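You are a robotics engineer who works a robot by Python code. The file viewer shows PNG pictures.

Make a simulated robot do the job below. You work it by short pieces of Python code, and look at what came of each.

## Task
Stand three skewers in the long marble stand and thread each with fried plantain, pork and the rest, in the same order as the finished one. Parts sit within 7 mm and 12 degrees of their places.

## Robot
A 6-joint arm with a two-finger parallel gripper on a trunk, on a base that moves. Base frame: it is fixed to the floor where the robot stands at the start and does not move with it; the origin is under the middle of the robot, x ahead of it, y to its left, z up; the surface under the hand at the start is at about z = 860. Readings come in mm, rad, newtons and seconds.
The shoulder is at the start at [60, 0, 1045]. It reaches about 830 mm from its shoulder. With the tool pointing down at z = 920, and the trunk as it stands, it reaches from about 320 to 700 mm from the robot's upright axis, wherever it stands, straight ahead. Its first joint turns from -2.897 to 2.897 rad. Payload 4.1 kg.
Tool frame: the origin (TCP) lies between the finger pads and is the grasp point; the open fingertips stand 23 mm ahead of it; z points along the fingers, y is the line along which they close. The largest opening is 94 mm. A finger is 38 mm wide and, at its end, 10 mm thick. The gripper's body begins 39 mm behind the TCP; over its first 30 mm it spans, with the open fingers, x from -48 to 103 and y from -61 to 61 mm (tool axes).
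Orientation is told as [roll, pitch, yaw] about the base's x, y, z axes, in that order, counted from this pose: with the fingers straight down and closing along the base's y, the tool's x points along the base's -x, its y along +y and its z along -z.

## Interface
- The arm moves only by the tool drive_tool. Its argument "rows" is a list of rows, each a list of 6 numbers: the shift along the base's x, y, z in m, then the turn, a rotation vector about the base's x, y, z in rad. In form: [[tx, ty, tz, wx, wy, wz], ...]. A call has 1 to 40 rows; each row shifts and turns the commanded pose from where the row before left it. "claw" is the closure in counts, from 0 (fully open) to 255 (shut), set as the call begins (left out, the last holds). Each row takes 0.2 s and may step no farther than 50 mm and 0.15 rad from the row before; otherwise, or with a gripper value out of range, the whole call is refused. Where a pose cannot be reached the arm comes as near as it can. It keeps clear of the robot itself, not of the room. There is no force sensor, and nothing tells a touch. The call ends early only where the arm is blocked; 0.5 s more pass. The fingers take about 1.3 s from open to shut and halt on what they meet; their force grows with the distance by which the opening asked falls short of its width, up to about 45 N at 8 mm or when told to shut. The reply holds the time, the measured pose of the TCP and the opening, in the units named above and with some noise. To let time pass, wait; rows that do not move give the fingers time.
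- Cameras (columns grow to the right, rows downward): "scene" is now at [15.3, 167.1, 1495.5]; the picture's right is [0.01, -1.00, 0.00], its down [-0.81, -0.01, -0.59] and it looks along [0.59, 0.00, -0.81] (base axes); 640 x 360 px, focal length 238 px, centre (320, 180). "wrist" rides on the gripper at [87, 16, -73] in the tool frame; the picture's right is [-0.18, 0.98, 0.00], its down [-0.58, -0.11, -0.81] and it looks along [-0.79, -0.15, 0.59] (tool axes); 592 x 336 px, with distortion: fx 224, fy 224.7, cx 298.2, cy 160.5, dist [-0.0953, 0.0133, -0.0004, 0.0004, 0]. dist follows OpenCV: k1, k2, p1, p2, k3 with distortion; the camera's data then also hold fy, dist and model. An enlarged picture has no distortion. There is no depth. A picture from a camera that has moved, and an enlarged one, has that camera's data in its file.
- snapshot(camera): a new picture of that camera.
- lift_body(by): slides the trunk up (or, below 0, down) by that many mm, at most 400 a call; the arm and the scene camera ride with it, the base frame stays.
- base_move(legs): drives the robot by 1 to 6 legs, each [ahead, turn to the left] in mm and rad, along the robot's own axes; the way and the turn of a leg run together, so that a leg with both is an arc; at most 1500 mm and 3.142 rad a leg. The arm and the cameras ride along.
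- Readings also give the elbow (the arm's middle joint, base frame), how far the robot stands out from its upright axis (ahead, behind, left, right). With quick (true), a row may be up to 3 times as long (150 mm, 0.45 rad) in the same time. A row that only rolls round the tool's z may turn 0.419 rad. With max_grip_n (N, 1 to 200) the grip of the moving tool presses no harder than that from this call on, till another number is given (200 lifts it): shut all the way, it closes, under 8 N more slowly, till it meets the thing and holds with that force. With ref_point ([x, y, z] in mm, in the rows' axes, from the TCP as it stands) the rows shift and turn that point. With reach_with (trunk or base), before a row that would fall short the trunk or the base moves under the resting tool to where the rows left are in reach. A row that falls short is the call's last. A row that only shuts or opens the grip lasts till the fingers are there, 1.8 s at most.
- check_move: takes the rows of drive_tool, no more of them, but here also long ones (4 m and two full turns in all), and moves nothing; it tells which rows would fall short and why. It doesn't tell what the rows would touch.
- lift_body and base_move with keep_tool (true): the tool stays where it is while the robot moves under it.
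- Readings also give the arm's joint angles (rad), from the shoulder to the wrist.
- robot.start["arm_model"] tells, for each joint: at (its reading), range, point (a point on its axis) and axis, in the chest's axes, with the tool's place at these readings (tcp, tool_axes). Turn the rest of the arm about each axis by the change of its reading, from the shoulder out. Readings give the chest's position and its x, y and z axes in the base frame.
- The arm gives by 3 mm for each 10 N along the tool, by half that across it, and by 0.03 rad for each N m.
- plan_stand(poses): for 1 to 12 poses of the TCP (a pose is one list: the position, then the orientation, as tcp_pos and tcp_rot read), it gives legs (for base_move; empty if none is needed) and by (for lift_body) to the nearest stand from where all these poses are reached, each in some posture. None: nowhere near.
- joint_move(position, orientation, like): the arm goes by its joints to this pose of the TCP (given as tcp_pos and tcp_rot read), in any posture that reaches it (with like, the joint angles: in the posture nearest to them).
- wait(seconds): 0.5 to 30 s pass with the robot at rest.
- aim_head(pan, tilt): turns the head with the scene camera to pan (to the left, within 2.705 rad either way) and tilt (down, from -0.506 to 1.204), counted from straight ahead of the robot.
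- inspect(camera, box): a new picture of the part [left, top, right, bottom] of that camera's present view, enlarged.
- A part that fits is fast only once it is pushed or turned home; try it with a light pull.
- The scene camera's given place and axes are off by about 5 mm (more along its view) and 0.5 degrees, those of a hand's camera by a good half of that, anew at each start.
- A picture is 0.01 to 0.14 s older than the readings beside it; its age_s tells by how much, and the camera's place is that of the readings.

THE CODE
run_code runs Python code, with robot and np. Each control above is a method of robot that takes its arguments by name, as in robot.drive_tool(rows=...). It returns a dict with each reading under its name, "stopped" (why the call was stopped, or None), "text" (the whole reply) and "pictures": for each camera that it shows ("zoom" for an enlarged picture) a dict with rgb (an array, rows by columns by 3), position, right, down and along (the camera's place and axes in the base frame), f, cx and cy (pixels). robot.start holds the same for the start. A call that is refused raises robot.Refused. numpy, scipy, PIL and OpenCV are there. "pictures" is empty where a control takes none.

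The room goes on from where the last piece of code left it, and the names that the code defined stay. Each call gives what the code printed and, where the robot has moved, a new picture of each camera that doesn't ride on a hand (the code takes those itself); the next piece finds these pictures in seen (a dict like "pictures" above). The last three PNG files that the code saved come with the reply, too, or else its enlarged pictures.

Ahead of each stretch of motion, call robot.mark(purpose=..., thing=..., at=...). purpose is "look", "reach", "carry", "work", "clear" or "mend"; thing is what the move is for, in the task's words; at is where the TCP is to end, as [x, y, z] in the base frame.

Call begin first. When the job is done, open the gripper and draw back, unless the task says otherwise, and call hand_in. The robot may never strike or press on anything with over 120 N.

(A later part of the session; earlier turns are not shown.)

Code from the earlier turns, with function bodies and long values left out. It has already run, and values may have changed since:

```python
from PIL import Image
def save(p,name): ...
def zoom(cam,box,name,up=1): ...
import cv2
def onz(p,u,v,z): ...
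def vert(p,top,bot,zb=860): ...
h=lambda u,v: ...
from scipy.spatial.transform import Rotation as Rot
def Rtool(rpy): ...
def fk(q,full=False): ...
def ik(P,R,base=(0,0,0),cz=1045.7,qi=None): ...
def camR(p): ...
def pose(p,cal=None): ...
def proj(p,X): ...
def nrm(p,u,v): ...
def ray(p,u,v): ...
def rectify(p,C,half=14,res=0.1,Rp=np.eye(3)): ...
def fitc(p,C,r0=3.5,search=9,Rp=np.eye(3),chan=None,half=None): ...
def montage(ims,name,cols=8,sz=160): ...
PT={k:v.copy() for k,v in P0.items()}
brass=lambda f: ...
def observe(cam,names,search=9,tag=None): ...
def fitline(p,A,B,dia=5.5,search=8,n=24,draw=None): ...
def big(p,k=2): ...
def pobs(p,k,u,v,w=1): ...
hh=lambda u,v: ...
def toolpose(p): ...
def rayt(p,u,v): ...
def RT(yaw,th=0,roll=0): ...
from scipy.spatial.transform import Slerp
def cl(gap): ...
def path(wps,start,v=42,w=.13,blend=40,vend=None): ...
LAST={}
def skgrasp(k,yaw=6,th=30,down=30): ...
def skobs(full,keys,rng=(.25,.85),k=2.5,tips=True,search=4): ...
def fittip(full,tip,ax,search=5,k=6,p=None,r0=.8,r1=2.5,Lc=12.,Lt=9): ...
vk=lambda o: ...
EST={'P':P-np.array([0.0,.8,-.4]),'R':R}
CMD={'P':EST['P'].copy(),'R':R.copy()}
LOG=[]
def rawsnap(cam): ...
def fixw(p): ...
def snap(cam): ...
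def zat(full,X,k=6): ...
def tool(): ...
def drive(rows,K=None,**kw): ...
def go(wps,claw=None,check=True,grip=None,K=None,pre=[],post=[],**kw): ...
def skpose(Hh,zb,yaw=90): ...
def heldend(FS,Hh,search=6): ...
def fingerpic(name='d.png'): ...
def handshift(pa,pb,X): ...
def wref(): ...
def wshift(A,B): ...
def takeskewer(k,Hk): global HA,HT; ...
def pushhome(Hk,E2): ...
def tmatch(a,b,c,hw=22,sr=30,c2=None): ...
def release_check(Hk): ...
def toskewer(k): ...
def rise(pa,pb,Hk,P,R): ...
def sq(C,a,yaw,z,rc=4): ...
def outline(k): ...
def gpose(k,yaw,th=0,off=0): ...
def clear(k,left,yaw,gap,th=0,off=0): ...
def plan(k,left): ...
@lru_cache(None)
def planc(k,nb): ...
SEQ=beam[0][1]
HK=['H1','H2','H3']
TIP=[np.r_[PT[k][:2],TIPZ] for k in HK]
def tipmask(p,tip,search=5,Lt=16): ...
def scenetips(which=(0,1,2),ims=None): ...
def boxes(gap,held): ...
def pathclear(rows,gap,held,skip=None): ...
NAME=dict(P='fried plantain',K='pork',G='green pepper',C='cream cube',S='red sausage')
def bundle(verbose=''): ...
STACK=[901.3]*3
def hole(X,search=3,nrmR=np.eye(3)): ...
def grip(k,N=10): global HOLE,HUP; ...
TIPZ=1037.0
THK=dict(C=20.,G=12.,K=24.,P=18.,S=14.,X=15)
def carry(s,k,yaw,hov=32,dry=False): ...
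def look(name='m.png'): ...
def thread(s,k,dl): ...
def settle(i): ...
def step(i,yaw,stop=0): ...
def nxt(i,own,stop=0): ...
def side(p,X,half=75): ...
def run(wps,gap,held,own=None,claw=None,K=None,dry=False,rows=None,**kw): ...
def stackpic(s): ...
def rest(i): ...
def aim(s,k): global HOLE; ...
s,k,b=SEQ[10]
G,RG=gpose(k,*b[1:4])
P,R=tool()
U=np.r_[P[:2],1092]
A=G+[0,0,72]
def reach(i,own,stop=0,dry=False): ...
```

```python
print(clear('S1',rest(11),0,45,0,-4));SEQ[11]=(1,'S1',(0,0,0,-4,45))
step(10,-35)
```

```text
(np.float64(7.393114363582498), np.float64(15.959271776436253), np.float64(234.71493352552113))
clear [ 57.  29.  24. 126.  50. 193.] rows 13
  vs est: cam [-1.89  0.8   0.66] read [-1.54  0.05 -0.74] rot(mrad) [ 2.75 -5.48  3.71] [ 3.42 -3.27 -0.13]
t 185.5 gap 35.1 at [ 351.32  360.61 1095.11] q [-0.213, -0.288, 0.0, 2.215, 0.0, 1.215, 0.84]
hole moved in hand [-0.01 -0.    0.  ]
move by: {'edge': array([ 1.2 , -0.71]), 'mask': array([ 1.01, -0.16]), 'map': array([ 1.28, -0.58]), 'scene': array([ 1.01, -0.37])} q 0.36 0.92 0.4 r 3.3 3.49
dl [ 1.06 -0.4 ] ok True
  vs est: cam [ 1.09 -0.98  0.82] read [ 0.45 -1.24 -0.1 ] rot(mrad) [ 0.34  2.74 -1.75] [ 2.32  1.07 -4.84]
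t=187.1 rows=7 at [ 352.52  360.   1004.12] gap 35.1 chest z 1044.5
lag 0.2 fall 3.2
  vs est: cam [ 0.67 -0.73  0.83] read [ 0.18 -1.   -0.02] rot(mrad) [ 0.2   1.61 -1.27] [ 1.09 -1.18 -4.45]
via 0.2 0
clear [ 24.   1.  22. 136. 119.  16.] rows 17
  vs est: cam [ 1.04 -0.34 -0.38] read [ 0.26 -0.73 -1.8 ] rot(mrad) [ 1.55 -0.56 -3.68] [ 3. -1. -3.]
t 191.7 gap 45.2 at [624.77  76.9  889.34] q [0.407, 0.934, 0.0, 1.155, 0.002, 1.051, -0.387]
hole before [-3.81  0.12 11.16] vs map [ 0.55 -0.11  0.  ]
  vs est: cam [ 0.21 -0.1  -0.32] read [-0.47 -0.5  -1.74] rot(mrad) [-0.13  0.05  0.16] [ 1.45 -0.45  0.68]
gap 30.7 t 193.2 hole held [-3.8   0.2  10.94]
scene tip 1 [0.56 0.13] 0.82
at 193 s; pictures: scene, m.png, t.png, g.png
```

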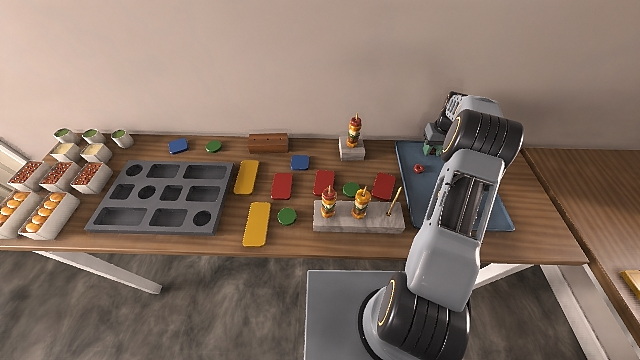

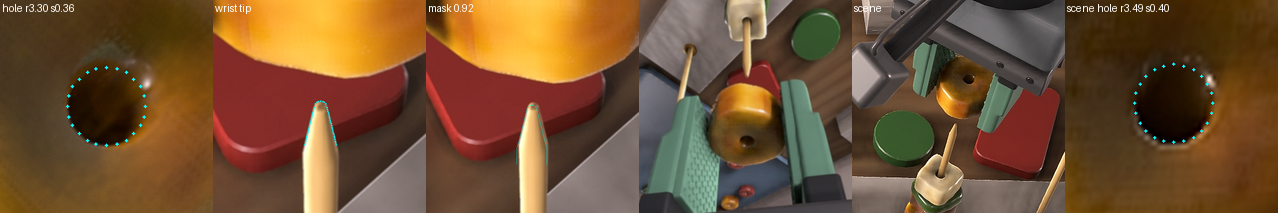

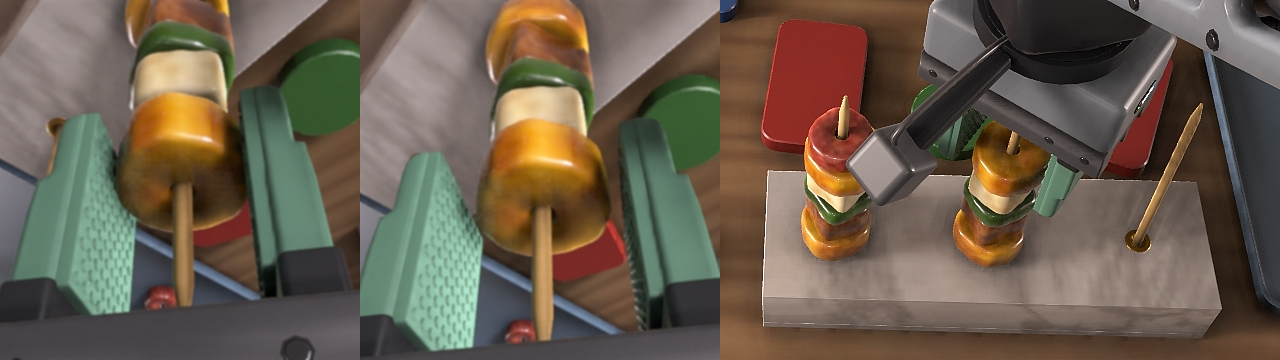

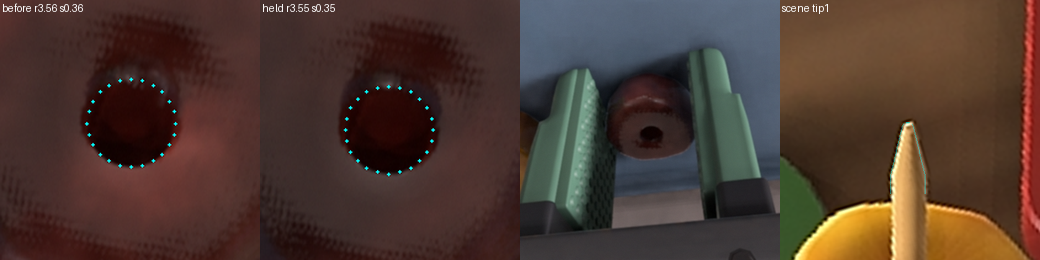

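```python
def thread(s,k,dl):
    P,R=tool();X=P+R@HOLE;h_=X[2]-P[2];axs=(TIP[s]-np.r_[PT[HK[s]][:2],885]);axs/=axs[2]
    tz=(R.T@(np.r_[X[:2],TIPZ]-P))[2];zpalm=P[2]-(tz+33)/-R[2,2]
    zs=STACK[s]+THK[k[0]]+1.2-h_;z=max(zpalm,zs);E=np.r_[P[:2]+dl+axs[:2]*(z+h_-TIPZ)*.5,z]
    robot.mark(purpose='work',thing=NAME[k[0]],at=E.round(1).tolist())
    wps=[(P+np.r_[dl,-14],R),(P+np.r_[dl,-45],R),(E,R)];m=pathclear(path(wps,(P,R),v=20,blend=6),LAST['r']['finger_gap']+10,False);print('clear',m.round(0));assert all(m[j]>10 for j in range(6) if j!=s)
    go(wps,v=20,blend=6,K=.15)
    P,R=tool();L_=LOG[-1];lag=(L_['cam']+L_['read'])[2]/2+CMD['P'][2]-P[2];w0=zat(snap('wrist'),P+R@[0,0,10],2)
    print('lag',round(lag,1),'fall',round(P[2]+h_-THK[k[0]]-STACK[s],1))
    if lag>2.6: look();raise RuntimeError('held up')
    robot.mark(purpose='clear',thing=NAME[k[0]],at=[round(P[0],1),round(P[1],1),1090])
    r=drive([[0]*6],claw=cl(LAST['r']['finger_gap']+10),K=.1);STACK[s]+=THK[k[0]]
    w=zat(snap('wrist'),P+R@[0,0,22],2);p=zat(snap('scene'),np.r_[P[:2],960],5)
    Image.fromarray(np.hstack([cv2.resize(w0['rgb'],(634,360))[:,137:497],cv2.resize(w['rgb'],(634,360))[:,137:497],p['rgb'][:,40:600]])).save('t.png')
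for yaw in(-67,-50,-35,23,45,70,113):
    R_=RT(yaw,15);f_=np.array([np.cos(np.radians(yaw)),np.sin(np.radians(yaw)),0]);P_=np.r_[TIP[2][:2],1001]-9*f_
    sv=dict(EST);EST.update(P=P_,R=R_);m=pathclear([[0,0,1e-4,0,0,0]],46,False);EST.update(sv)
    print(yaw,ik(P_,R_,(23.9,296.8,.0178),1044.5),m.round(0))
s,k,b=SEQ[11];carry(s,k,-15);dl,ok=aim(s,k);assert ok
thread(s,k,dl);s,k,b=reach(12,1,stop=34)
save(big(snap('wrist')),'w.png')
```

```text
-67 (array([-0.11, -0.23,  2.48, -0.34,  0.84,  1.52]), np.float64(1.5831461892887039e-13)) [ 26.  12.   5. 212.  83. 283.]
-50 (array([-0.08, -0.28,  2.53, -0.31,  0.77,  1.18]), np.float64(1.8624459037523795e-13)) [ 54.  11.   5. 211.  81. 289.]
-35 (array([-0.03, -0.32,  2.56, -0.25,  0.71,  0.84]), np.float64(9.400292522861289e-14)) [ 79.  12.   5. 214.  77. 298.]
23 (array([ 0.2 , -0.33,  2.56,  0.23,  0.7 , -0.75]), np.float64(2.3105971234327797e-11)) [101.  21.   5. 229.  73. 303.]
45 (array([ 0.27, -0.27,  2.52,  0.32,  0.78, -1.25]), np.float64(9.67654233611295e-11)) [110.  27.   5. 218.  73. 292.]
70 (array([ 0.3 , -0.19,  2.45,  0.34,  0.89, -1.71]), np.float64(1.3359885245371955e-11)) [121.  41.   5. 212.  74. 283.]
113 (array([ 0.26, -0.07,  2.33,  0.24,  1.05, -2.35]), np.float64(1.7590248474777097e-13)) [120.  40.   5. 207.  73. 262.]
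clear [ 60.  26.  25. 134. 121.  16.] rows 15
  vs est: cam [-0.09  0.99 -0.85] read [-0.02 -0.04 -0.44] rot(mrad) [-1.44  6.14  1.48] [-3.71  3.62  2.8 ]
t 196.6 gap 30.6 at [ 348.56  361.94 1093.34] q [-0.22, -0.291, 0.0, 2.222, 0.0, 1.216, 0.496]
hole moved in hand [-0.15  0.01 -0.  ]
move by: {'edge': array([-0.62, -0.6 ]), 'mask': array([ 0.1 , -0.71]), 'map': array([-0.02, -0.66]), 'scene': array([-0.54, -0.37])} q 0.35 0.85 0.37 r 3.62 3.54
dl [-0.4  -0.51] ok True
clear [ 27.  -0.  32. 209. 128. 287.]
  vs est: cam [-0.2  -0.36 -0.71] read [ 1.39 -0.01 -0.26] rot(mrad) [0.31 1.56 2.49] [-2.26 -2.52  1.34]
t=198.2 rows=6 at [ 348.08  361.36 1019.35] gap 30.6 chest z 1044.5
lag -0.4 fall 1.1
  vs est: cam [ 0.16 -0.57 -0.75] read [ 1.52  0.04 -0.35] rot(mrad) [-0.01 -0.62 -6.31] [-0.15 -2.41 -8.23]
via 0.2 0
clear [ 23.   3.  24. 155. 128.  16.] rows 17
  vs est: cam [ 0.6   0.61 -0.89] read [0.46 0.33 0.27] rot(mrad) [-3.73 -3.69 -2.43] [-2.41 -3.44 -2.13]
t 202.8 gap 48.8 at [627.06  22.8  927.11] q [0.475, 0.813, 0.0, 1.276, -0.059, 0.791, 0.194]
at 203 s; pictures: scene, m.png, t.png, w.png
```

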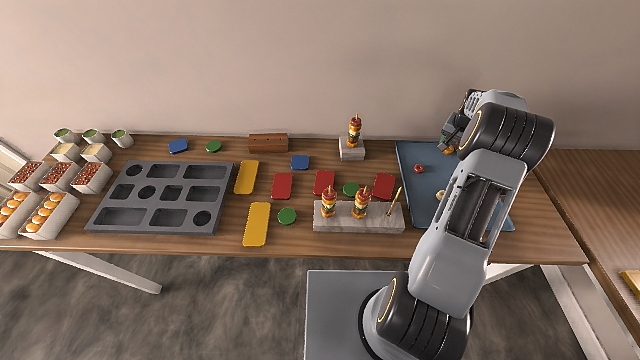

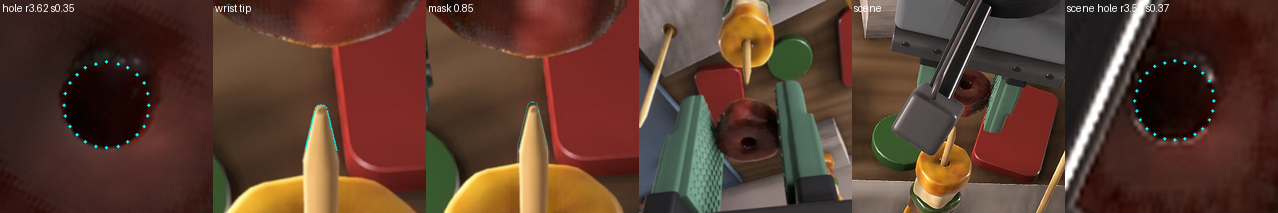

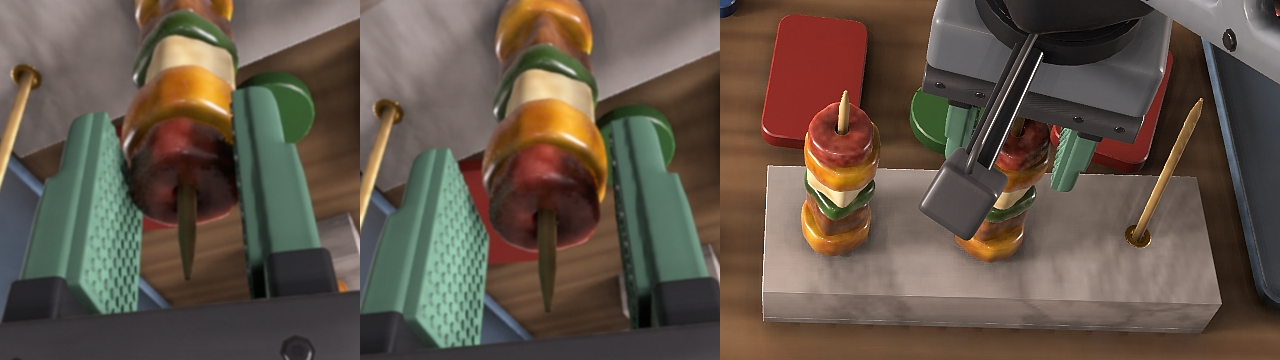

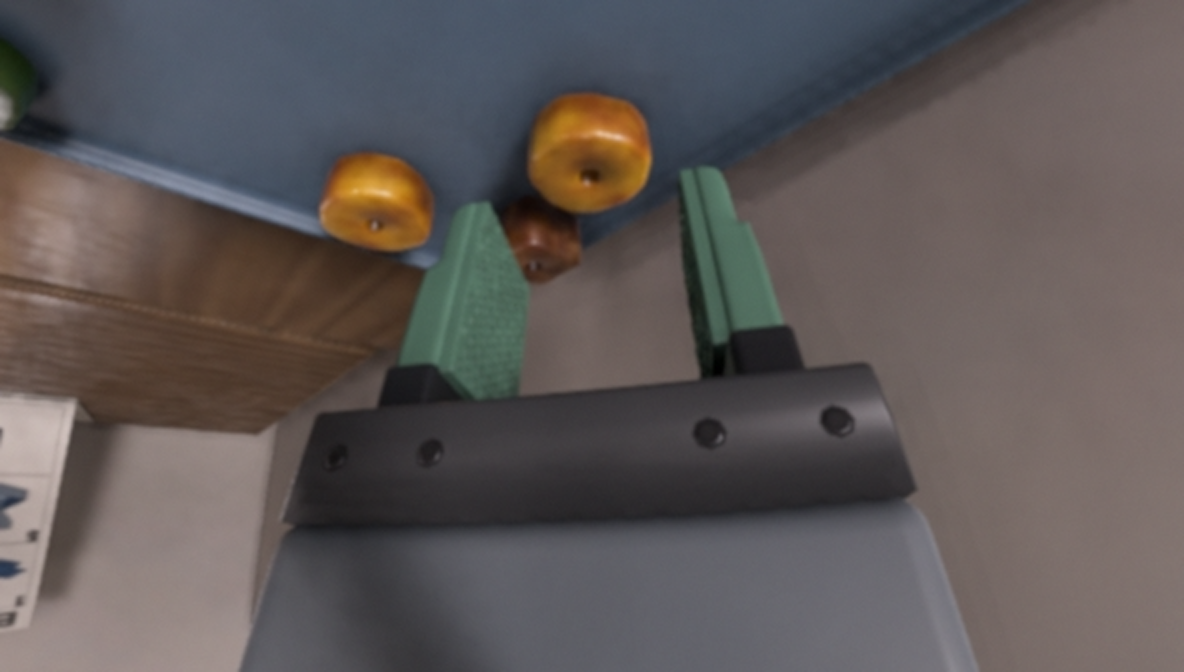

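```python
print(clear('P2',rest(12),b[1],b[4],b[2],b[3]))
o2=observe('wrist',['P2','P4','K3'],search=3)
for o in o2: print(o['k'],o['X']-PT[o['k']],o['s'])
settle(12);ims=grip(k);scenetips([2],ims=ims);montage(ims,'g.png',4,260)
```

```text
(np.float64(6.63370661397434), np.float64(16.28247937411004), np.float64(246.79180886735375))
P2 [-0.77  0.34  0.  ] 0.31943806943923636
P4 [-0.05  1.01  0.  ] 0.2421179676819241
K3 [-1.06  0.31  0.  ] 0.23796570659024294
seen vs map [-0.76  0.34  0.  ] 0.32 3.42
clear [353. 282. 233. 207. 197.  16.] rows 4
  vs est: cam [ 2.58 -0.51  1.28] read [ 0.09 -0.87  0.67] rot(mrad) [-2.98 -3.97 -1.83] [-2.41 -3.44 -2.13]
t 203.9 gap 48.8 at [626.6   22.39 893.93] q [0.476, 0.864, 0.0, 1.29, -0.063, 0.724, 0.197]
hole before [-4.69  0.16 13.55] vs map [-0.39  0.46  0.  ]
  vs est: cam [-0.07  0.61  0.57] read [-0.9  -0.49 -0.53] rot(mrad) [ 3.34 -0.28 -1.79] [ 1.56 -1.2  -1.2 ]
gap 35.9 t 205.5 hole held [-5.78 -0.43 14.04]
scene tip 2 [0.11 2.95] 0.88
at 206 s; pictures: scene, wrist_m.png, g.png
```

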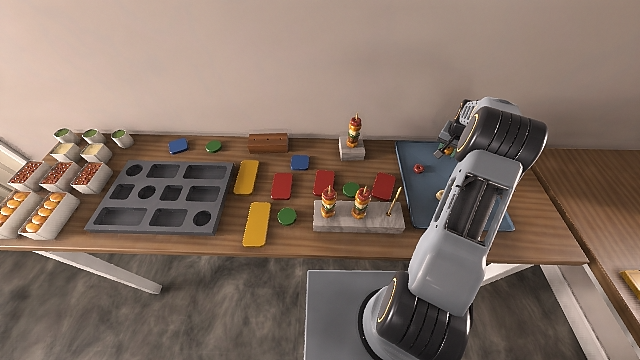

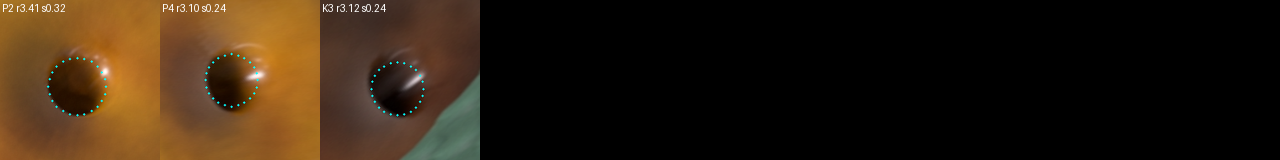

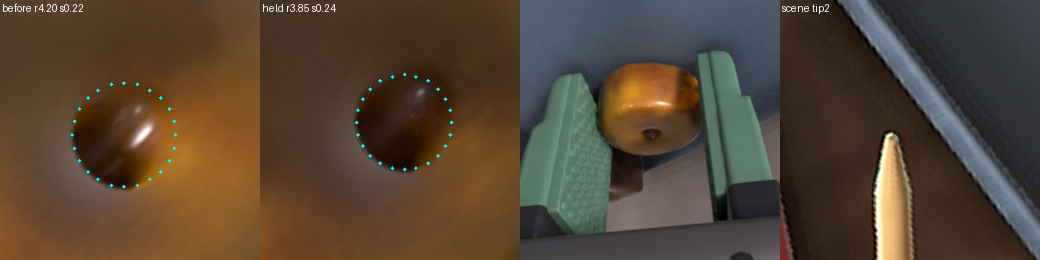

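```python
scenetips([0,1]);carry(s,k,-45);dl,ok=aim(s,k)
P,R=tool();p=zat(snap('scene'),P+R@HOLE-[0,0,15]);save(big(p)[100:620,380:900],'d.png')
```

```text
scene tip 0 [-0.46  0.43] 0.85
scene tip 1 [0.59 0.23] 0.82
clear [118.  54.  30. 188. 134.  17.] rows 15
  vs est: cam [-0.71  0.62 -0.64] read [-1.01 -0.44 -0.36] rot(mrad) [-1.78  1.51  2.21] [-0.76  0.11  2.4 ]
t 209.0 gap 35.9 at [ 345.41  285.58 1098.61] q [-0.068, -0.445, 0.0, 2.34, -0.227, 1.086, 0.958]
hole moved in hand [ 0.64  0.15 -0.17]
move by: {'edge': array([0.5 , 0.19]), 'mask': array([0.22, 0.85]), 'map': array([ 0.86, -1.  ]), 'scene': array([3.59, 0.29])} q 0.27 0.92 0.08 r 3.24 3.82
dl [0.46 0.22] ok True
at 209 s; pictures: scene, m.png, d.png
```

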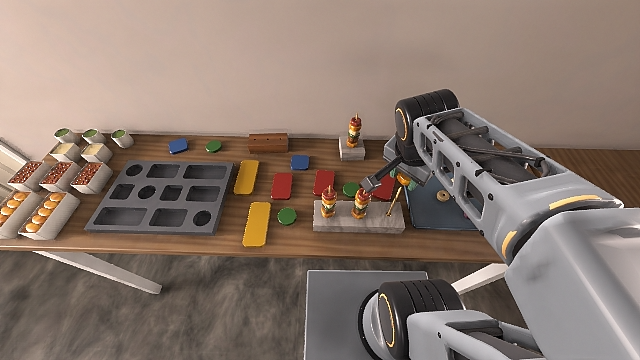

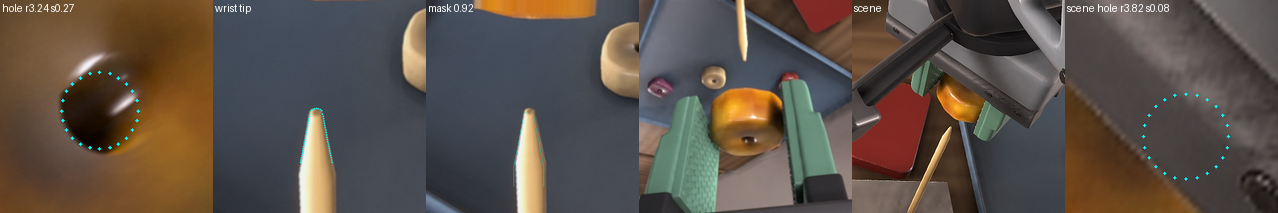

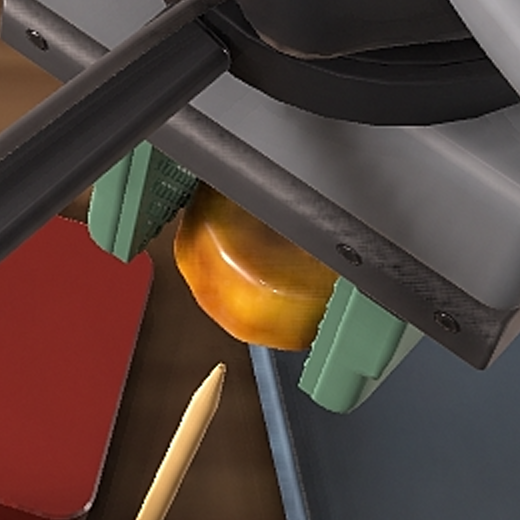

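```python
thread(s,k,np.array([.35,.3]))
s,k,b=SEQ[13];print(b,clear('K3',rest(13),b[1],b[4],b[2],b[3]))
s,k,b=reach(13,2,stop=38)
o2=observe('wrist',['P4','K3'],search=3)
for o in o2: print(o['k'],o['X']-PT[o['k']],o['s'],o['r'])
save(big(snap('wrist')),'w.png')
```

```text
clear [ 63.   4.   4. 212.  79. 292.]
Traceback (most recent call last):
  File "code68", line 2, in <module>
    thread(s,k,np.array([.35,.3]))
    ~~~~~~^^^^^^^^^^^^^^^^^^^^^^^^
  File "code65", line 7, in thread
    wps=[(P+np.r_[dl,-14],R),(P+np.r_[dl,-45],R),(E,R)];m=pathclear(path(wps,(P,R),v=20,blend=6),LAST['r']['finger_gap']+10,False);print('clear',m.round(0));assert all(m[j]>10 for j in range(6) if j!=s)
                                                                                                                                                                    ~~~^^^^^^^^^^^^^^^^^^^^^^^^^^^^^^^^^^^
AssertionError
at 209 s; pictures: none, as the robot has not moved
```

```python
def thread(s,k,dl):
    P,R=tool();X=P+R@HOLE;h_=X[2]-P[2];axs=(TIP[s]-np.r_[PT[HK[s]][:2],885]);axs/=axs[2]
    tz=(R.T@(np.r_[X[:2],TIPZ]-P))[2];zpalm=P[2]-(tz+33)/-R[2,2]
    zs=STACK[s]+THK[k[0]]+1.2-h_
    for extra in range(0,22):
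        z=max(zpalm,zs)+extra;E=np.r_[P[:2]+dl+axs[:2]*(z+h_-TIPZ)*.6,z]
        wps=[(P+np.r_[dl,-14],R),(P+np.r_[dl,-45],R),(E,R)];m=pathclear(path(wps,(P,R),v=20,blend=6),LAST['r']['finger_gap']+10,False)
        if all(m[j]>11 for j in range(6) if j!=s): break
    else: raise RuntimeError('no room')
    print('clear',m.round(0),'extra',extra)
    robot.mark(purpose='work',thing=NAME[k[0]],at=E.round(1).tolist())
    go(wps,v=20,blend=6,K=.15)
    P,R=tool();L_=LOG[-1];lag=(L_['cam']+L_['read'])[2]/2+CMD['P'][2]-P[2];w0=zat(snap('wrist'),P+R@[0,0,10],2)
    print('lag',round(lag,1),'fall',round(P[2]+h_-THK[k[0]]-STACK[s],1))
    if lag>2.6: look();raise RuntimeError('held up')
    robot.mark(purpose='clear',thing=NAME[k[0]],at=[round(P[0],1),round(P[1],1),1090])
    r=drive([[0]*6],claw=cl(LAST['r']['finger_gap']+10),K=.1);STACK[s]+=THK[k[0]]
    w=zat(snap('wrist'),P+R@[0,0,22],2);p=zat(snap('scene'),np.r_[P[:2],960],5)
    Image.fromarray(np.hstack([cv2.resize(w0['rgb'],(634,360))[:,137:497],cv2.resize(w['rgb'],(634,360))[:,137:497],p['rgb'][:,40:600]])).save('t.png')
def run(wps,gap,held,own=None,claw=None,K=None,dry=False,rows=None,**kw):
    rows=rows or path(wps,tool(),**kw);m=pathclear(rows,gap,held);print('clear',m.round(0),'rows',len(rows))
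    assert all(m[i]>(8 if i==5 else 9.5) for i in range(6) if i!=own) and (own is None or m[own]>-1.5),'too near'
    c=robot.check_move(rows=rows)['text'];assert 'every row is in reach' in c,c
    if dry: return
    r=drive(rows,K=K,**({} if claw is None else dict(claw=claw)));print('t',r['time_s'],'gap',r['finger_gap'],'at',EST['P'],'q',r['joint angles'])
thread(s,k,np.array([.35,.3]))
s,k,b=SEQ[13];print(b,clear('K3',rest(13),b[1],b[4],b[2],b[3]))
s,k,b=reach(13,2,stop=38)
o2=observe('wrist',['P4','K3'],search=3)
for o in o2: print(o['k'],o['X']-PT[o['k']],o['s'],o['r'])
save(big(snap('wrist')),'w.png')
```

```text
clear [ 67.  11.  18. 218.  92. 292.] extra 14
  vs est: cam [ 0.68 -1.06 -0.26] read [-0.54 -2.18 -0.12] rot(mrad) [0.41 0.35 0.59] [ 1.   -2.79  1.45]
t=210.7 rows=7 at [ 345.85  285.32 1014.48] gap 35.9 chest z 1044.5
lag -0.2 fall 83.1
  vs est: cam [ 0.49 -0.8  -0.11] read [-0.75 -2.02  0.02] rot(mrad) [0.39 0.07 0.42] [ 0.24 -0.8  -0.2 ]
(np.float64(4.579600577767359), -1, 15, -7, 43.5, np.float64(7.3), 10) (np.float64(9.184542165603563), np.float64(12.081292283763446), np.float64(316.13540833123534))
via 0 0
clear [ 69.  14.  19. 199.  96.  12.] rows 17
  vs est: cam [-0.85 -0.56  1.07] read [-0.1  -0.77  0.77] rot(mrad) [ 0.55  0.82 -3.2 ] [-0.89  3.82 -3.8 ]
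t 215.3 gap 44.3 at [638.71 -31.72 932.49] q [0.59, 0.976, 0.0, 0.96, 0.161, 0.99, -0.625]
P4 [-0.68 -0.11  0.  ] 0.3096901536335899 3.5293203673660574
K3 [-1.18 -0.2   0.  ] 0.3757122634173464 3.421356592138032
at 215 s; pictures: scene, t.png, wrist_m.png, w.png
```

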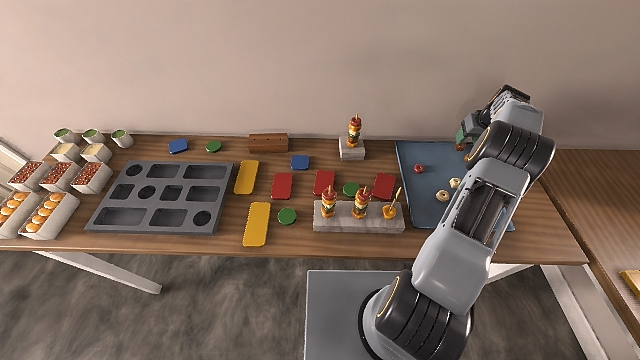

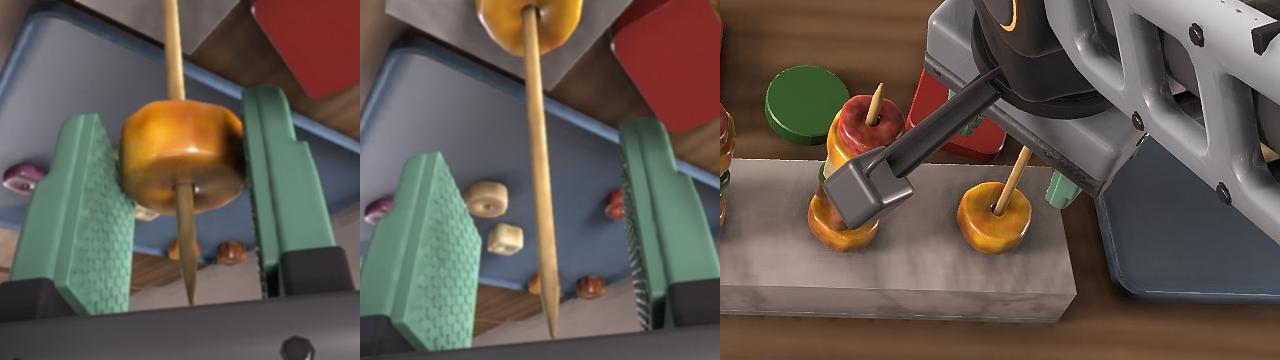

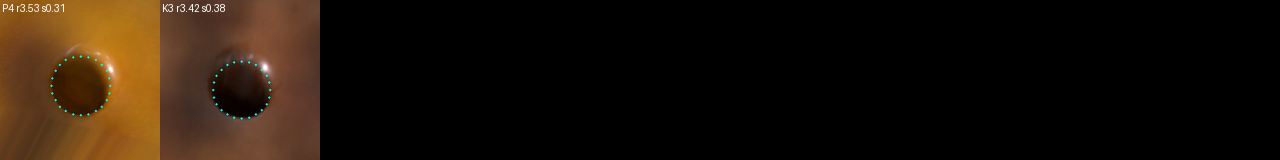

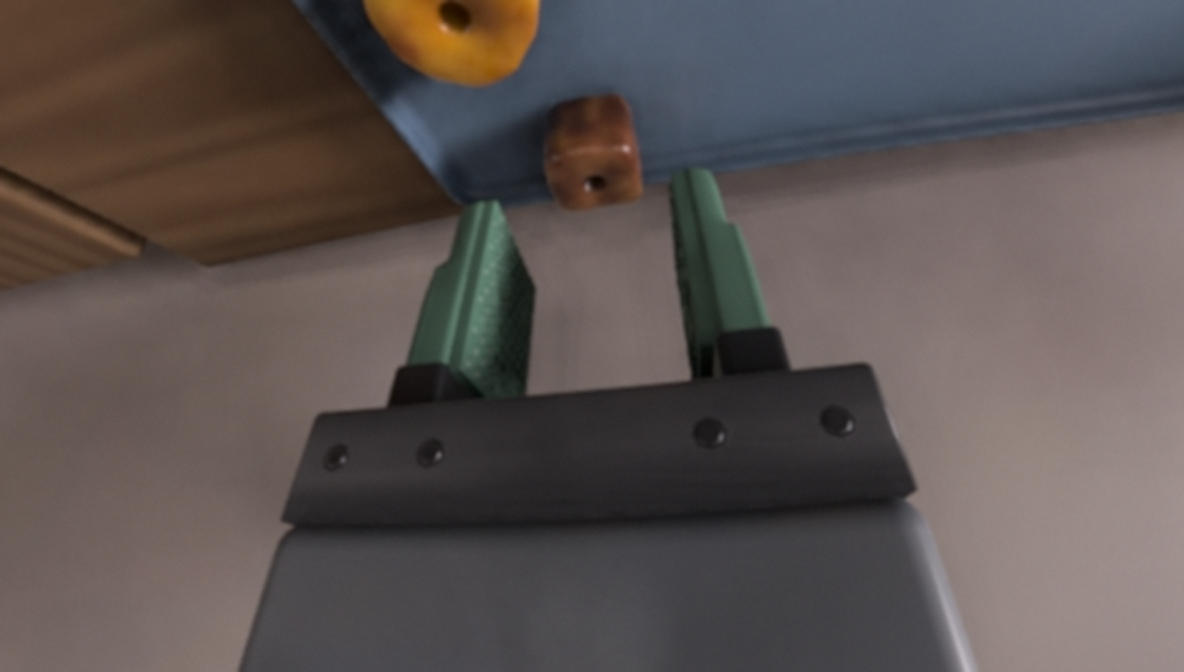

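```python
settle(13);ims=grip(k);scenetips([2],ims=ims);montage(ims,'g.png',4,260)
for yaw in(-67,23,30,35):
  for z in(1002,1010):
    R_=RT(yaw,15);P_=np.r_[TIP[2][:2]-(R_@HOLE)[:2],z]
    sv=dict(EST);EST.update(P=P_,R=R_);m=pathclear([[0,0,1e-4,0,0,0]],39,False);EST.update(sv)
    q,e=ik(P_,R_,(23.9,296.8,.0178),1044.5);print(yaw,z,round(q[2],3),round(e,1),m.round(0))
```

```text
seen vs map [-1.18 -0.2   0.  ] 0.38 3.42
clear [449. 369. 299. 300. 264.  13.] rows 5
  vs est: cam [ 1.03 -1.13  0.81] read [ 1.79 -0.26 -0.33] rot(mrad) [ 0.06  2.49 -4.75] [ 0.08  3.8  -6.55]
t 216.8 gap 44.3 at [638.87 -31.71 893.86] q [0.59, 1.03, 0.0, 0.977, 0.169, 0.918, -0.639]
hole before [-9.28  0.41  8.62] vs map [0.3  0.01 0.  ]
  vs est: cam [ 0.2  -1.35 -0.25] read [ 1.73 -0.29 -0.86] rot(mrad) [-0.41  2.42  4.45] [-0.92  3.26  4.27]
gap 27.9 t 218.5 hole held [-9.96 -0.38  8.7 ]
scene tip 2 [0.31 3.3 ] 0.87
-67 1002 2.482 0.0 [ 23.  12.   6. 213.  86. 284.]
-67 1010 2.469 0.0 [ 27.  17.  14. 215.  93. 284.]
23 1002 2.566 0.8 [102.  25.   6. 232.  74. 306.]
23 1010 2.555 0.0 [105.  25.  14. 235.  82. 306.]
30 1002 2.557 0.0 [105.  26.   6. 229.  74. 304.]
30 1010 2.543 0.0 [108.  26.  14. 232.  82. 304.]
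35 1002 2.546 0.0 [107.  27.   6. 227.  74. 301.]
35 1010 2.533 0.0 [110.  27.  14. 230.  82. 301.]
at 219 s; pictures: scene, g.png
```

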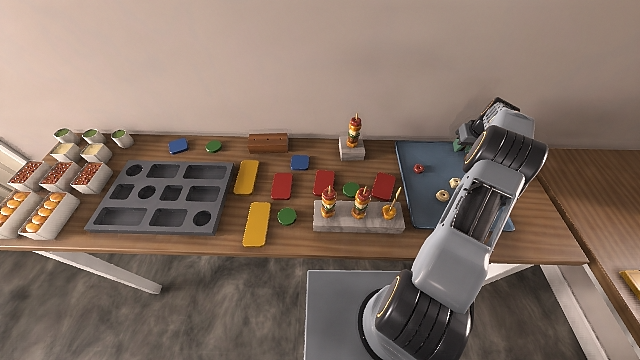

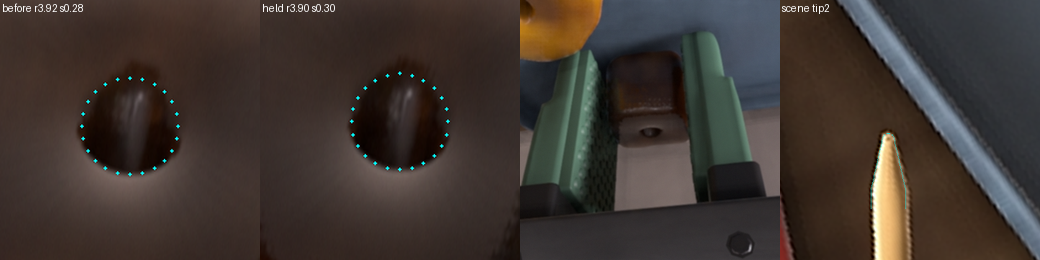

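```python
carry(s,k,-67);dl,ok=aim(s,k)
P,R=tool();p=zat(snap('scene'),P+R@HOLE-[0,0,15]);save(big(p)[100:620,380:900],'d.png')
```

```text
clear [ 94.  58.  30. 202. 140.  13.] rows 16
  vs est: cam [ 0.86  0.62 -2.15] read [-1.05 -0.24 -1.34] rot(mrad) [ 3.4  -5.73  4.36] [ 3.87 -4.76  1.91]
t 222.2 gap 27.9 at [ 348.65  290.17 1097.34] q [-0.117, -0.377, 0.0, 2.293, -0.272, 1.162, 1.403]
hole moved in hand [-0.01 -0.01  0.  ]
move by: {'edge': array([-0.8 ,  0.96]), 'mask': array([-0.91,  1.59]), 'map': array([-0.68, -0.46]), 'scene': array([-4.11, -0.91])} q 0.3 0.95 0.01 r 3.83 3.61
dl [-0.82  0.93] ok False
at 222 s; pictures: scene, m.png, d.png
```

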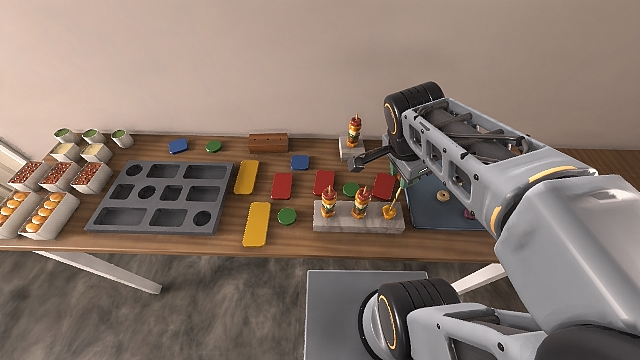

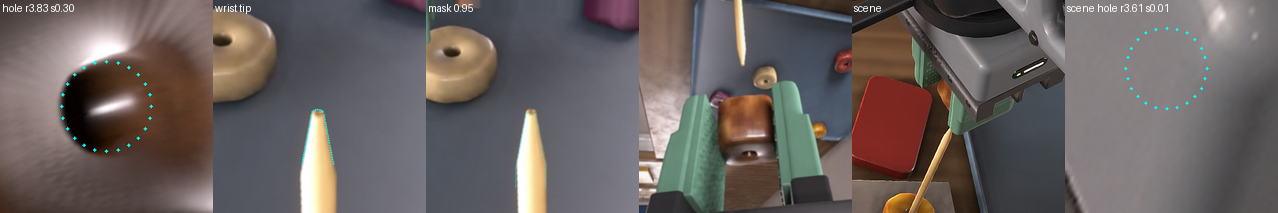

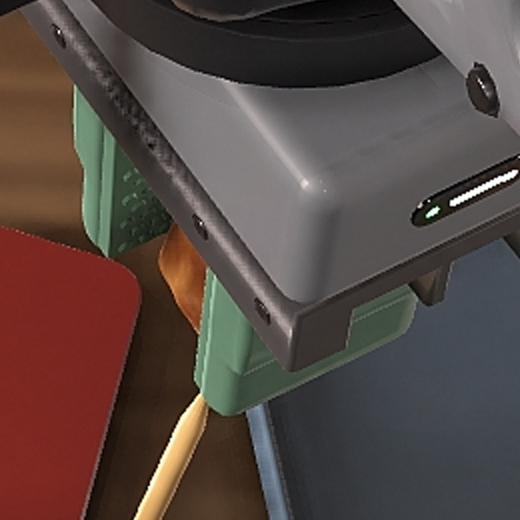

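```python
thread(s,k,np.array([-.75,.65]))
s,k,b=SEQ[14];print(b,clear(k,rest(14),b[1],b[4],b[2],b[3]))
nxt(14,2)
```

```text
clear [ 23.  11.   4. 213.  83. 284.] extra 0
  vs est: cam [1.05 0.61 0.67] read [-1.05 -0.16  0.6 ] rot(mrad) [-0.89  0.62 -1.83] [-0.29  2.75 -0.96]
t=223.9 rows=7 at [348.01 290.35 999.8 ] gap 27.9 chest z 1044.5
lag 0.5 fall 50.6
  vs est: cam [0.89 0.61 0.48] read [-1.31 -0.15  0.3 ] rot(mrad) [-0.81  0.57 -1.35] [-0.09  2.61 -0.55]
(np.float64(4.616560848536835), -101, 0, -10, 46, np.float64(7.6), 148) (np.float64(8.048491710232888), np.float64(148.99252278205734), np.float64(269.73717429923255))
via 0 0
clear [ 24.  14.   8. 213.  87. 149.] rows 17
  vs est: cam [ 1.27 -1.25  0.85] read [-0.45 -1.09  0.  ] rot(mrad) [2.23 7.06 0.78] [ 1.34  6.87 -0.22]
t 228.4 gap 45.9 at [482.33 -54.08 890.19] q [0.742, 0.768, 0.0, 1.461, -0.003, 0.92, 1.042]
hole before [-9.08 -0.94 14.26] vs map [0.04 0.24 0.  ]
  vs est: cam [ 0.5  -0.48  0.05] read [-1.33 -0.32 -0.79] rot(mrad) [-0.04 -0.16  0.06] [-0.89 -0.19 -0.99]
gap 30.5 t 230.1 hole held [-9.96 -0.66 14.35]
scene tip 2 [ 0.66 -0.39] 0.84
at 230 s; pictures: scene, t.png, g.png
```

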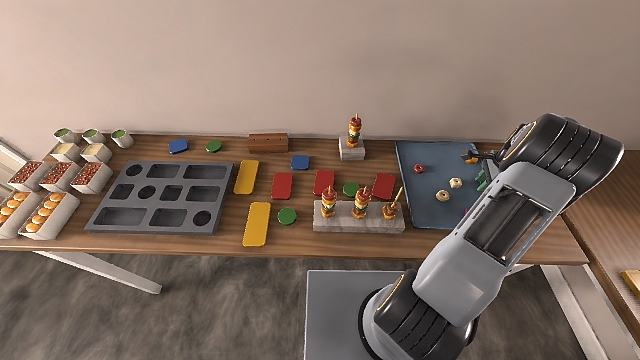

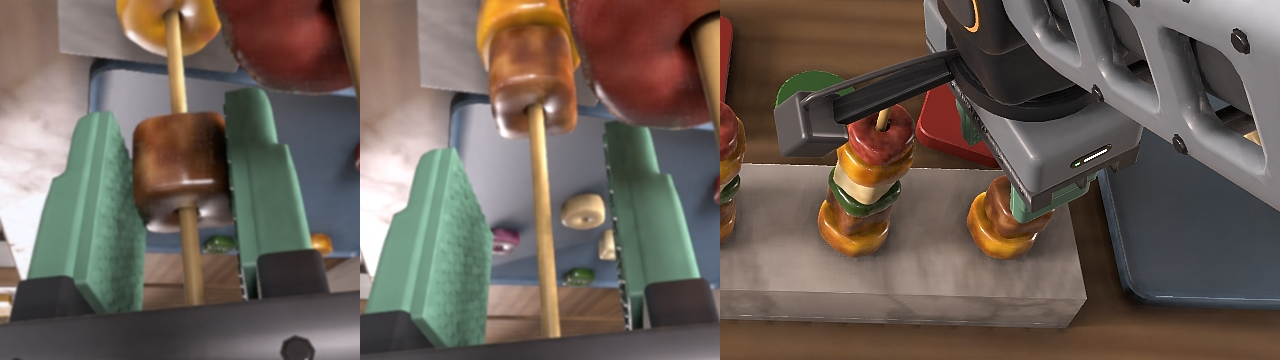

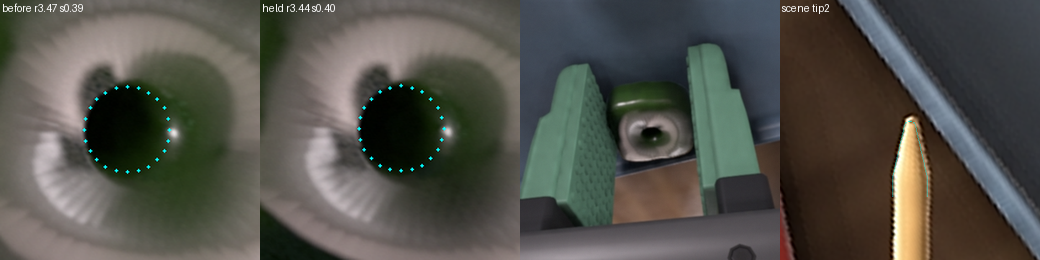

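```python
step(14,-56)
```

```text
clear [124.  55.  26. 231. 133. 147.] rows 14
  vs est: cam [-0.09  0.42 -0.24] read [-0.56  0.26 -0.75] rot(mrad) [-1.57 -1.18  1.65] [-1.89 -4.07 -0.61]
t 233.4 gap 30.5 at [ 347.7   283.94 1095.19] q [0.068, -0.326, 0.0, 2.244, -0.007, 1.227, 0.93]
hole moved in hand [ 0.05  0.02 -0.  ]
move by: {'edge': array([1.03, 0.04]), 'mask': array([0.89, 0.72]), 'map': array([ 0.04, -0.33]), 'scene': array([0.18, 0.42])} q 0.41 0.95 0.27 r 3.4 3.47
dl [0.77 0.24] ok True
clear [ 60.  23.   4. 209.  82. 279.] extra 0
  vs est: cam [-1.08  0.02 -0.57] read [-0.54 -0.15 -0.18] rot(mrad) [-0.35 -2.04 -1.94] [-0.31 -2.89 -2.25]
t=235.3 rows=7 at [ 348.18  284.25 1003.9 ] gap 30.5 chest z 1044.5
lag -0.3 fall 34.3
  vs est: cam [-0.91  0.11 -0.57] read [-0.48 -0.05 -0.2 ] rot(mrad) [-0.37 -1.64 -1.45] [-0.24 -2.44 -1.82]
via 0 0
clear [ 62.  22.   8. 210.  85. 155.] rows 15
  vs est: cam [-1.09  0.24  1.06] read [-0.31 -0.06 -0.1 ] rot(mrad) [ 4.96  4.05 -4.04] [ 2.15  3.92 -5.1 ]
t 239.5 gap 40.6 at [484.05  34.63 890.34] q [0.6, 0.63, 0.0, 1.712, 0.002, 0.803, -0.545]
hole before [-0.44 -0.07  6.34] vs map [-0.35  0.11  0.  ]
  vs est: cam [-0.32 -0.03 -0.18] read [ 0.45 -0.33 -1.34] rot(mrad) [-0.13  0.01  0.11] [-2.82 -0.12 -1.05]
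gap 27.0 t 240.8 hole held [-1.15 -0.19  6.48]
scene tip 2 [1.08 0.06] 0.86
at 241 s; pictures: scene, m.png, t.png, g.png
```

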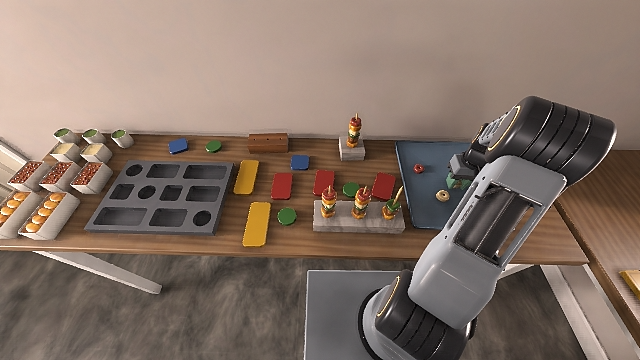

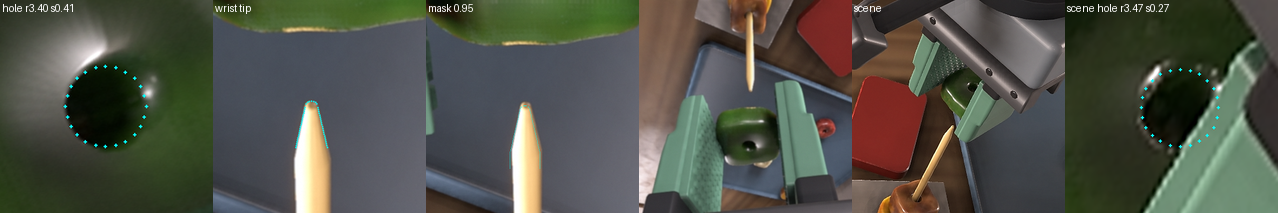

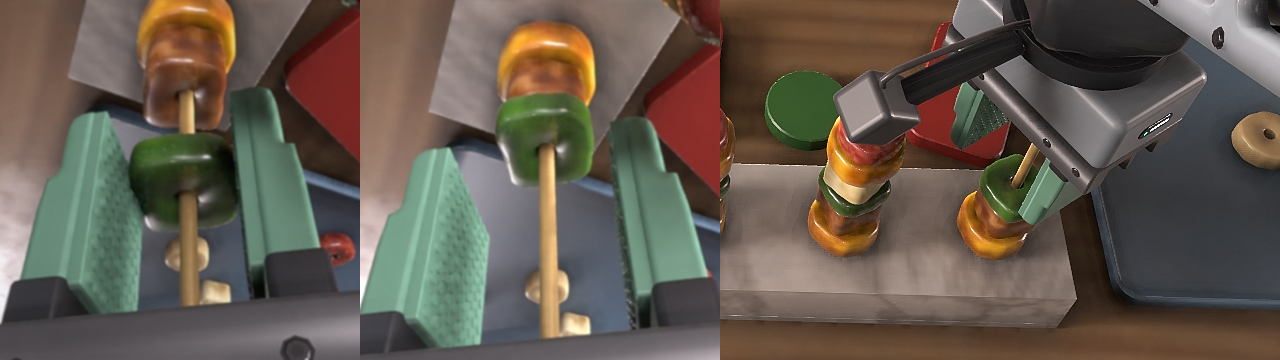

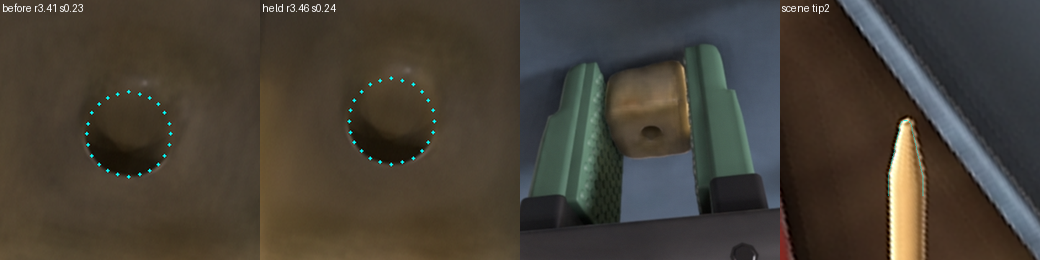

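```python
print(SEQ[16],clear('P4',rest(16),-85,52));step(15,-39)
```

```text
(2, 'P4', (5.92, -85, 0, 0, 52, np.float64(12.9), 40)) (np.float64(13.220020448794388), np.float64(41.190454533862976), np.float64(318.9558767385965))
clear [130.  60.  24. 218. 116. 155.] rows 13
  vs est: cam [ 1.14 -0.57 -1.22] read [ 0.17 -1.05 -0.29] rot(mrad) [-2.09 -1.21 -0.92] [-2.3   1.57 -0.33]
t 243.9 gap 27.0 at [ 353.12  275.85 1094.63] q [0.103, -0.307, 0.0, 2.229, 0.003, 1.218, 0.595]
hole moved in hand [-0.06 -0.01 -0.  ]
move by: {'edge': array([-0.14,  0.76]), 'mask': array([-0.24,  1.14]), 'map': array([-0.85,  0.46]), 'scene': array([-0.57,  0.83])} q 0.3 0.9 0.33 r 3.46 3.49
dl [-0.38  0.89] ok True
clear [ 87.  23.   4. 207.  80. 279.] extra 0
  vs est: cam [0.6  0.25 0.58] read [ 0.32 -0.43  1.4 ] rot(mrad) [-0.71  0.56  0.88] [-0.99  3.41  0.59]
t=245.6 rows=7 at [ 352.67  276.77 1004.09] gap 27.0 chest z 1044.5
lag 0.9 fall 22.3
  vs est: cam [0.42 0.21 0.3 ] read [ 0.13 -0.47  1.01] rot(mrad) [-0.64  0.39  0.7 ] [-0.84  3.28  0.39]
via 0 0
clear [ 89.  21.   6. 207.  84.  41.] rows 17
  vs est: cam [1.3  0.93 1.76] read [-0.08  0.77 -0.5 ] rot(mrad) [-1.42  4.29 -1.21] [-0.34  3.99 -3.47]
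t 250.3 gap 52.2 at [592.4  -50.32 890.83] q [0.618, 1.065, 0.0, 0.904, -0.003, 1.175, 0.888]
hole before [-1.03  0.48  8.52] vs map [ 1.45 -0.35  0.  ]
  vs est: cam [ 1.12 -0.54  0.03] read [-0.9  -0.18 -1.33] rot(mrad) [ 1.16 -0.01  0.3 ] [ 1.08 -0.31 -2.26]
gap 35.2 t 252.2 hole held [-0.46 -0.89  8.44]
scene tip 2 [1.32 0.96] 0.87
at 252 s; pictures: scene, m.png, t.png, g.png
```

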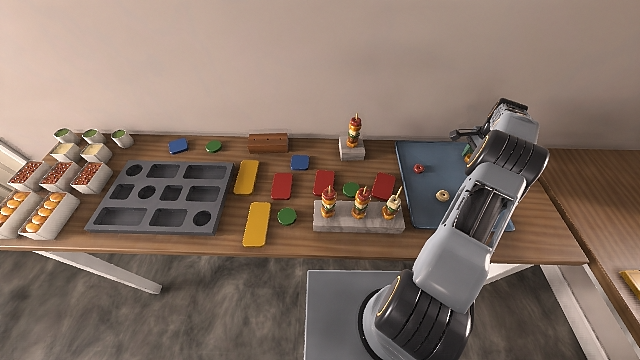

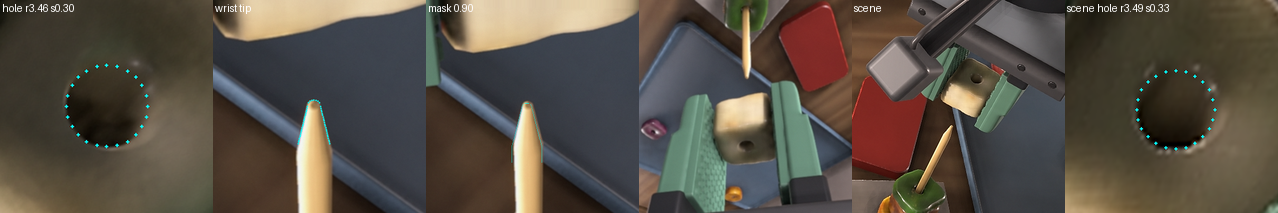

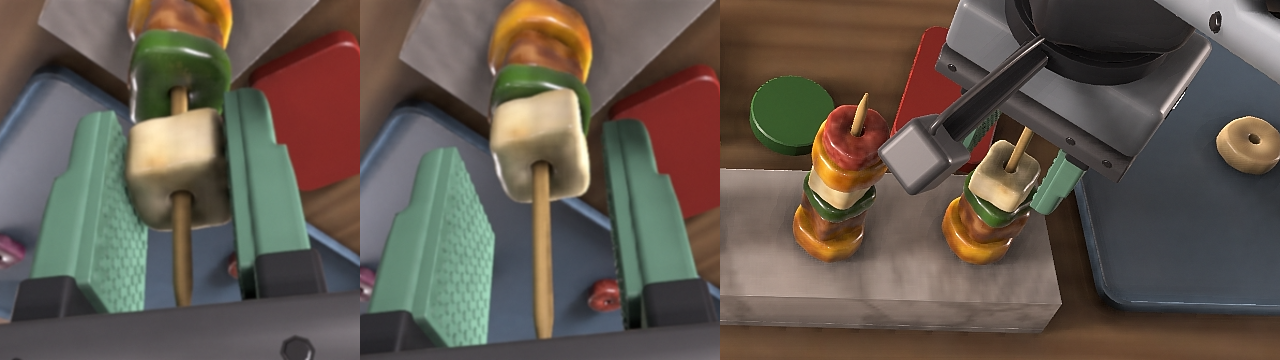

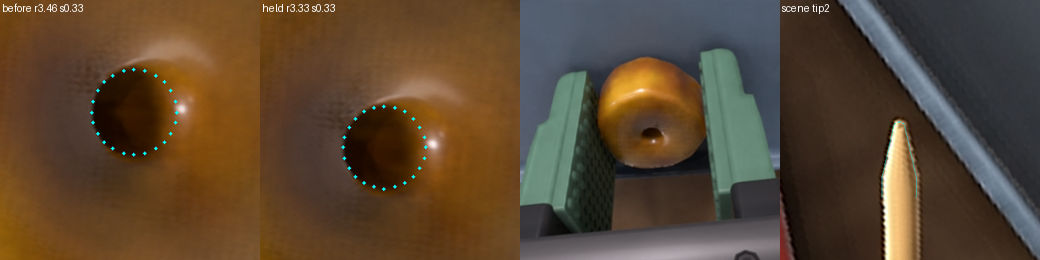

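```python
step(16,-38)
```

```text
clear [126.  56.  29. 209. 140.  40.] rows 15
  vs est: cam [-1.75 -0.47  0.02] read [-0.75  0.25 -1.63] rot(mrad) [ 0.19 -5.52  1.95] [ 0.69 -4.61  2.23]
t 255.6 gap 34.8 at [ 352.32  277.02 1095.44] q [0.096, -0.311, 0.0, 2.232, -0.003, 1.218, 0.586]
hole moved in hand [-0.03 -0.03  0.  ]
move by: {'edge': array([1.86, 0.57]), 'mask': array([1.68, 1.15]), 'map': array([1.17, 0.37]), 'scene': array([1.38, 0.88])} q 0.35 0.88 0.35 r 3.31 3.54
dl [1.58 0.87] ok True
clear [ 87.  22.   1. 206.  80. 279.] extra 0
  vs est: cam [ 0.05 -0.19 -0.73] read [-0.18  0.37  0.7 ] rot(mrad) [1.92 2.58 0.46] [-0.46  2.93 -2.72]
t=257.5 rows=7 at [ 353.69  277.7  1003.89] gap 34.8 chest z 1044.5
lag 0.1 fall 2.2
  vs est: cam [-2.43  0.86  0.09] read [-1.49  0.    0.21] rot(mrad) [ 0.09  1.74 -1.02] [ 0.68  1.12 -2.82]
via 0 0
clear [ 89.  22.   1. 136.  80.  95.] rows 13
  vs est: cam [0.94 0.29 0.62] read [-0.23  1.05  1.1 ] rot(mrad) [-2.33  5.95 -1.49] [-2.82  4.9  -3.19]
t 261.3 gap 45.8 at [542.49 139.45 890.03] q [0.349, 0.644, 0.0, 1.689, -0.005, 0.813, -0.063]
hole before [-0.09 -0.83 11.97] vs map [ 0.46 -0.65  0.  ]
  vs est: cam [ 0.42 -0.04 -0.16] read [-0.79  0.65  0.37] rot(mrad) [-0.36 -0.52  0.01] [-0.5  -1.05 -1.7 ]
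gap 30.8 t 262.8 hole held [-0.02 -0.08 11.69]
scene tip 2 [1.16 0.94] 0.88
at 263 s; pictures: scene, m.png, t.png, g.png
```

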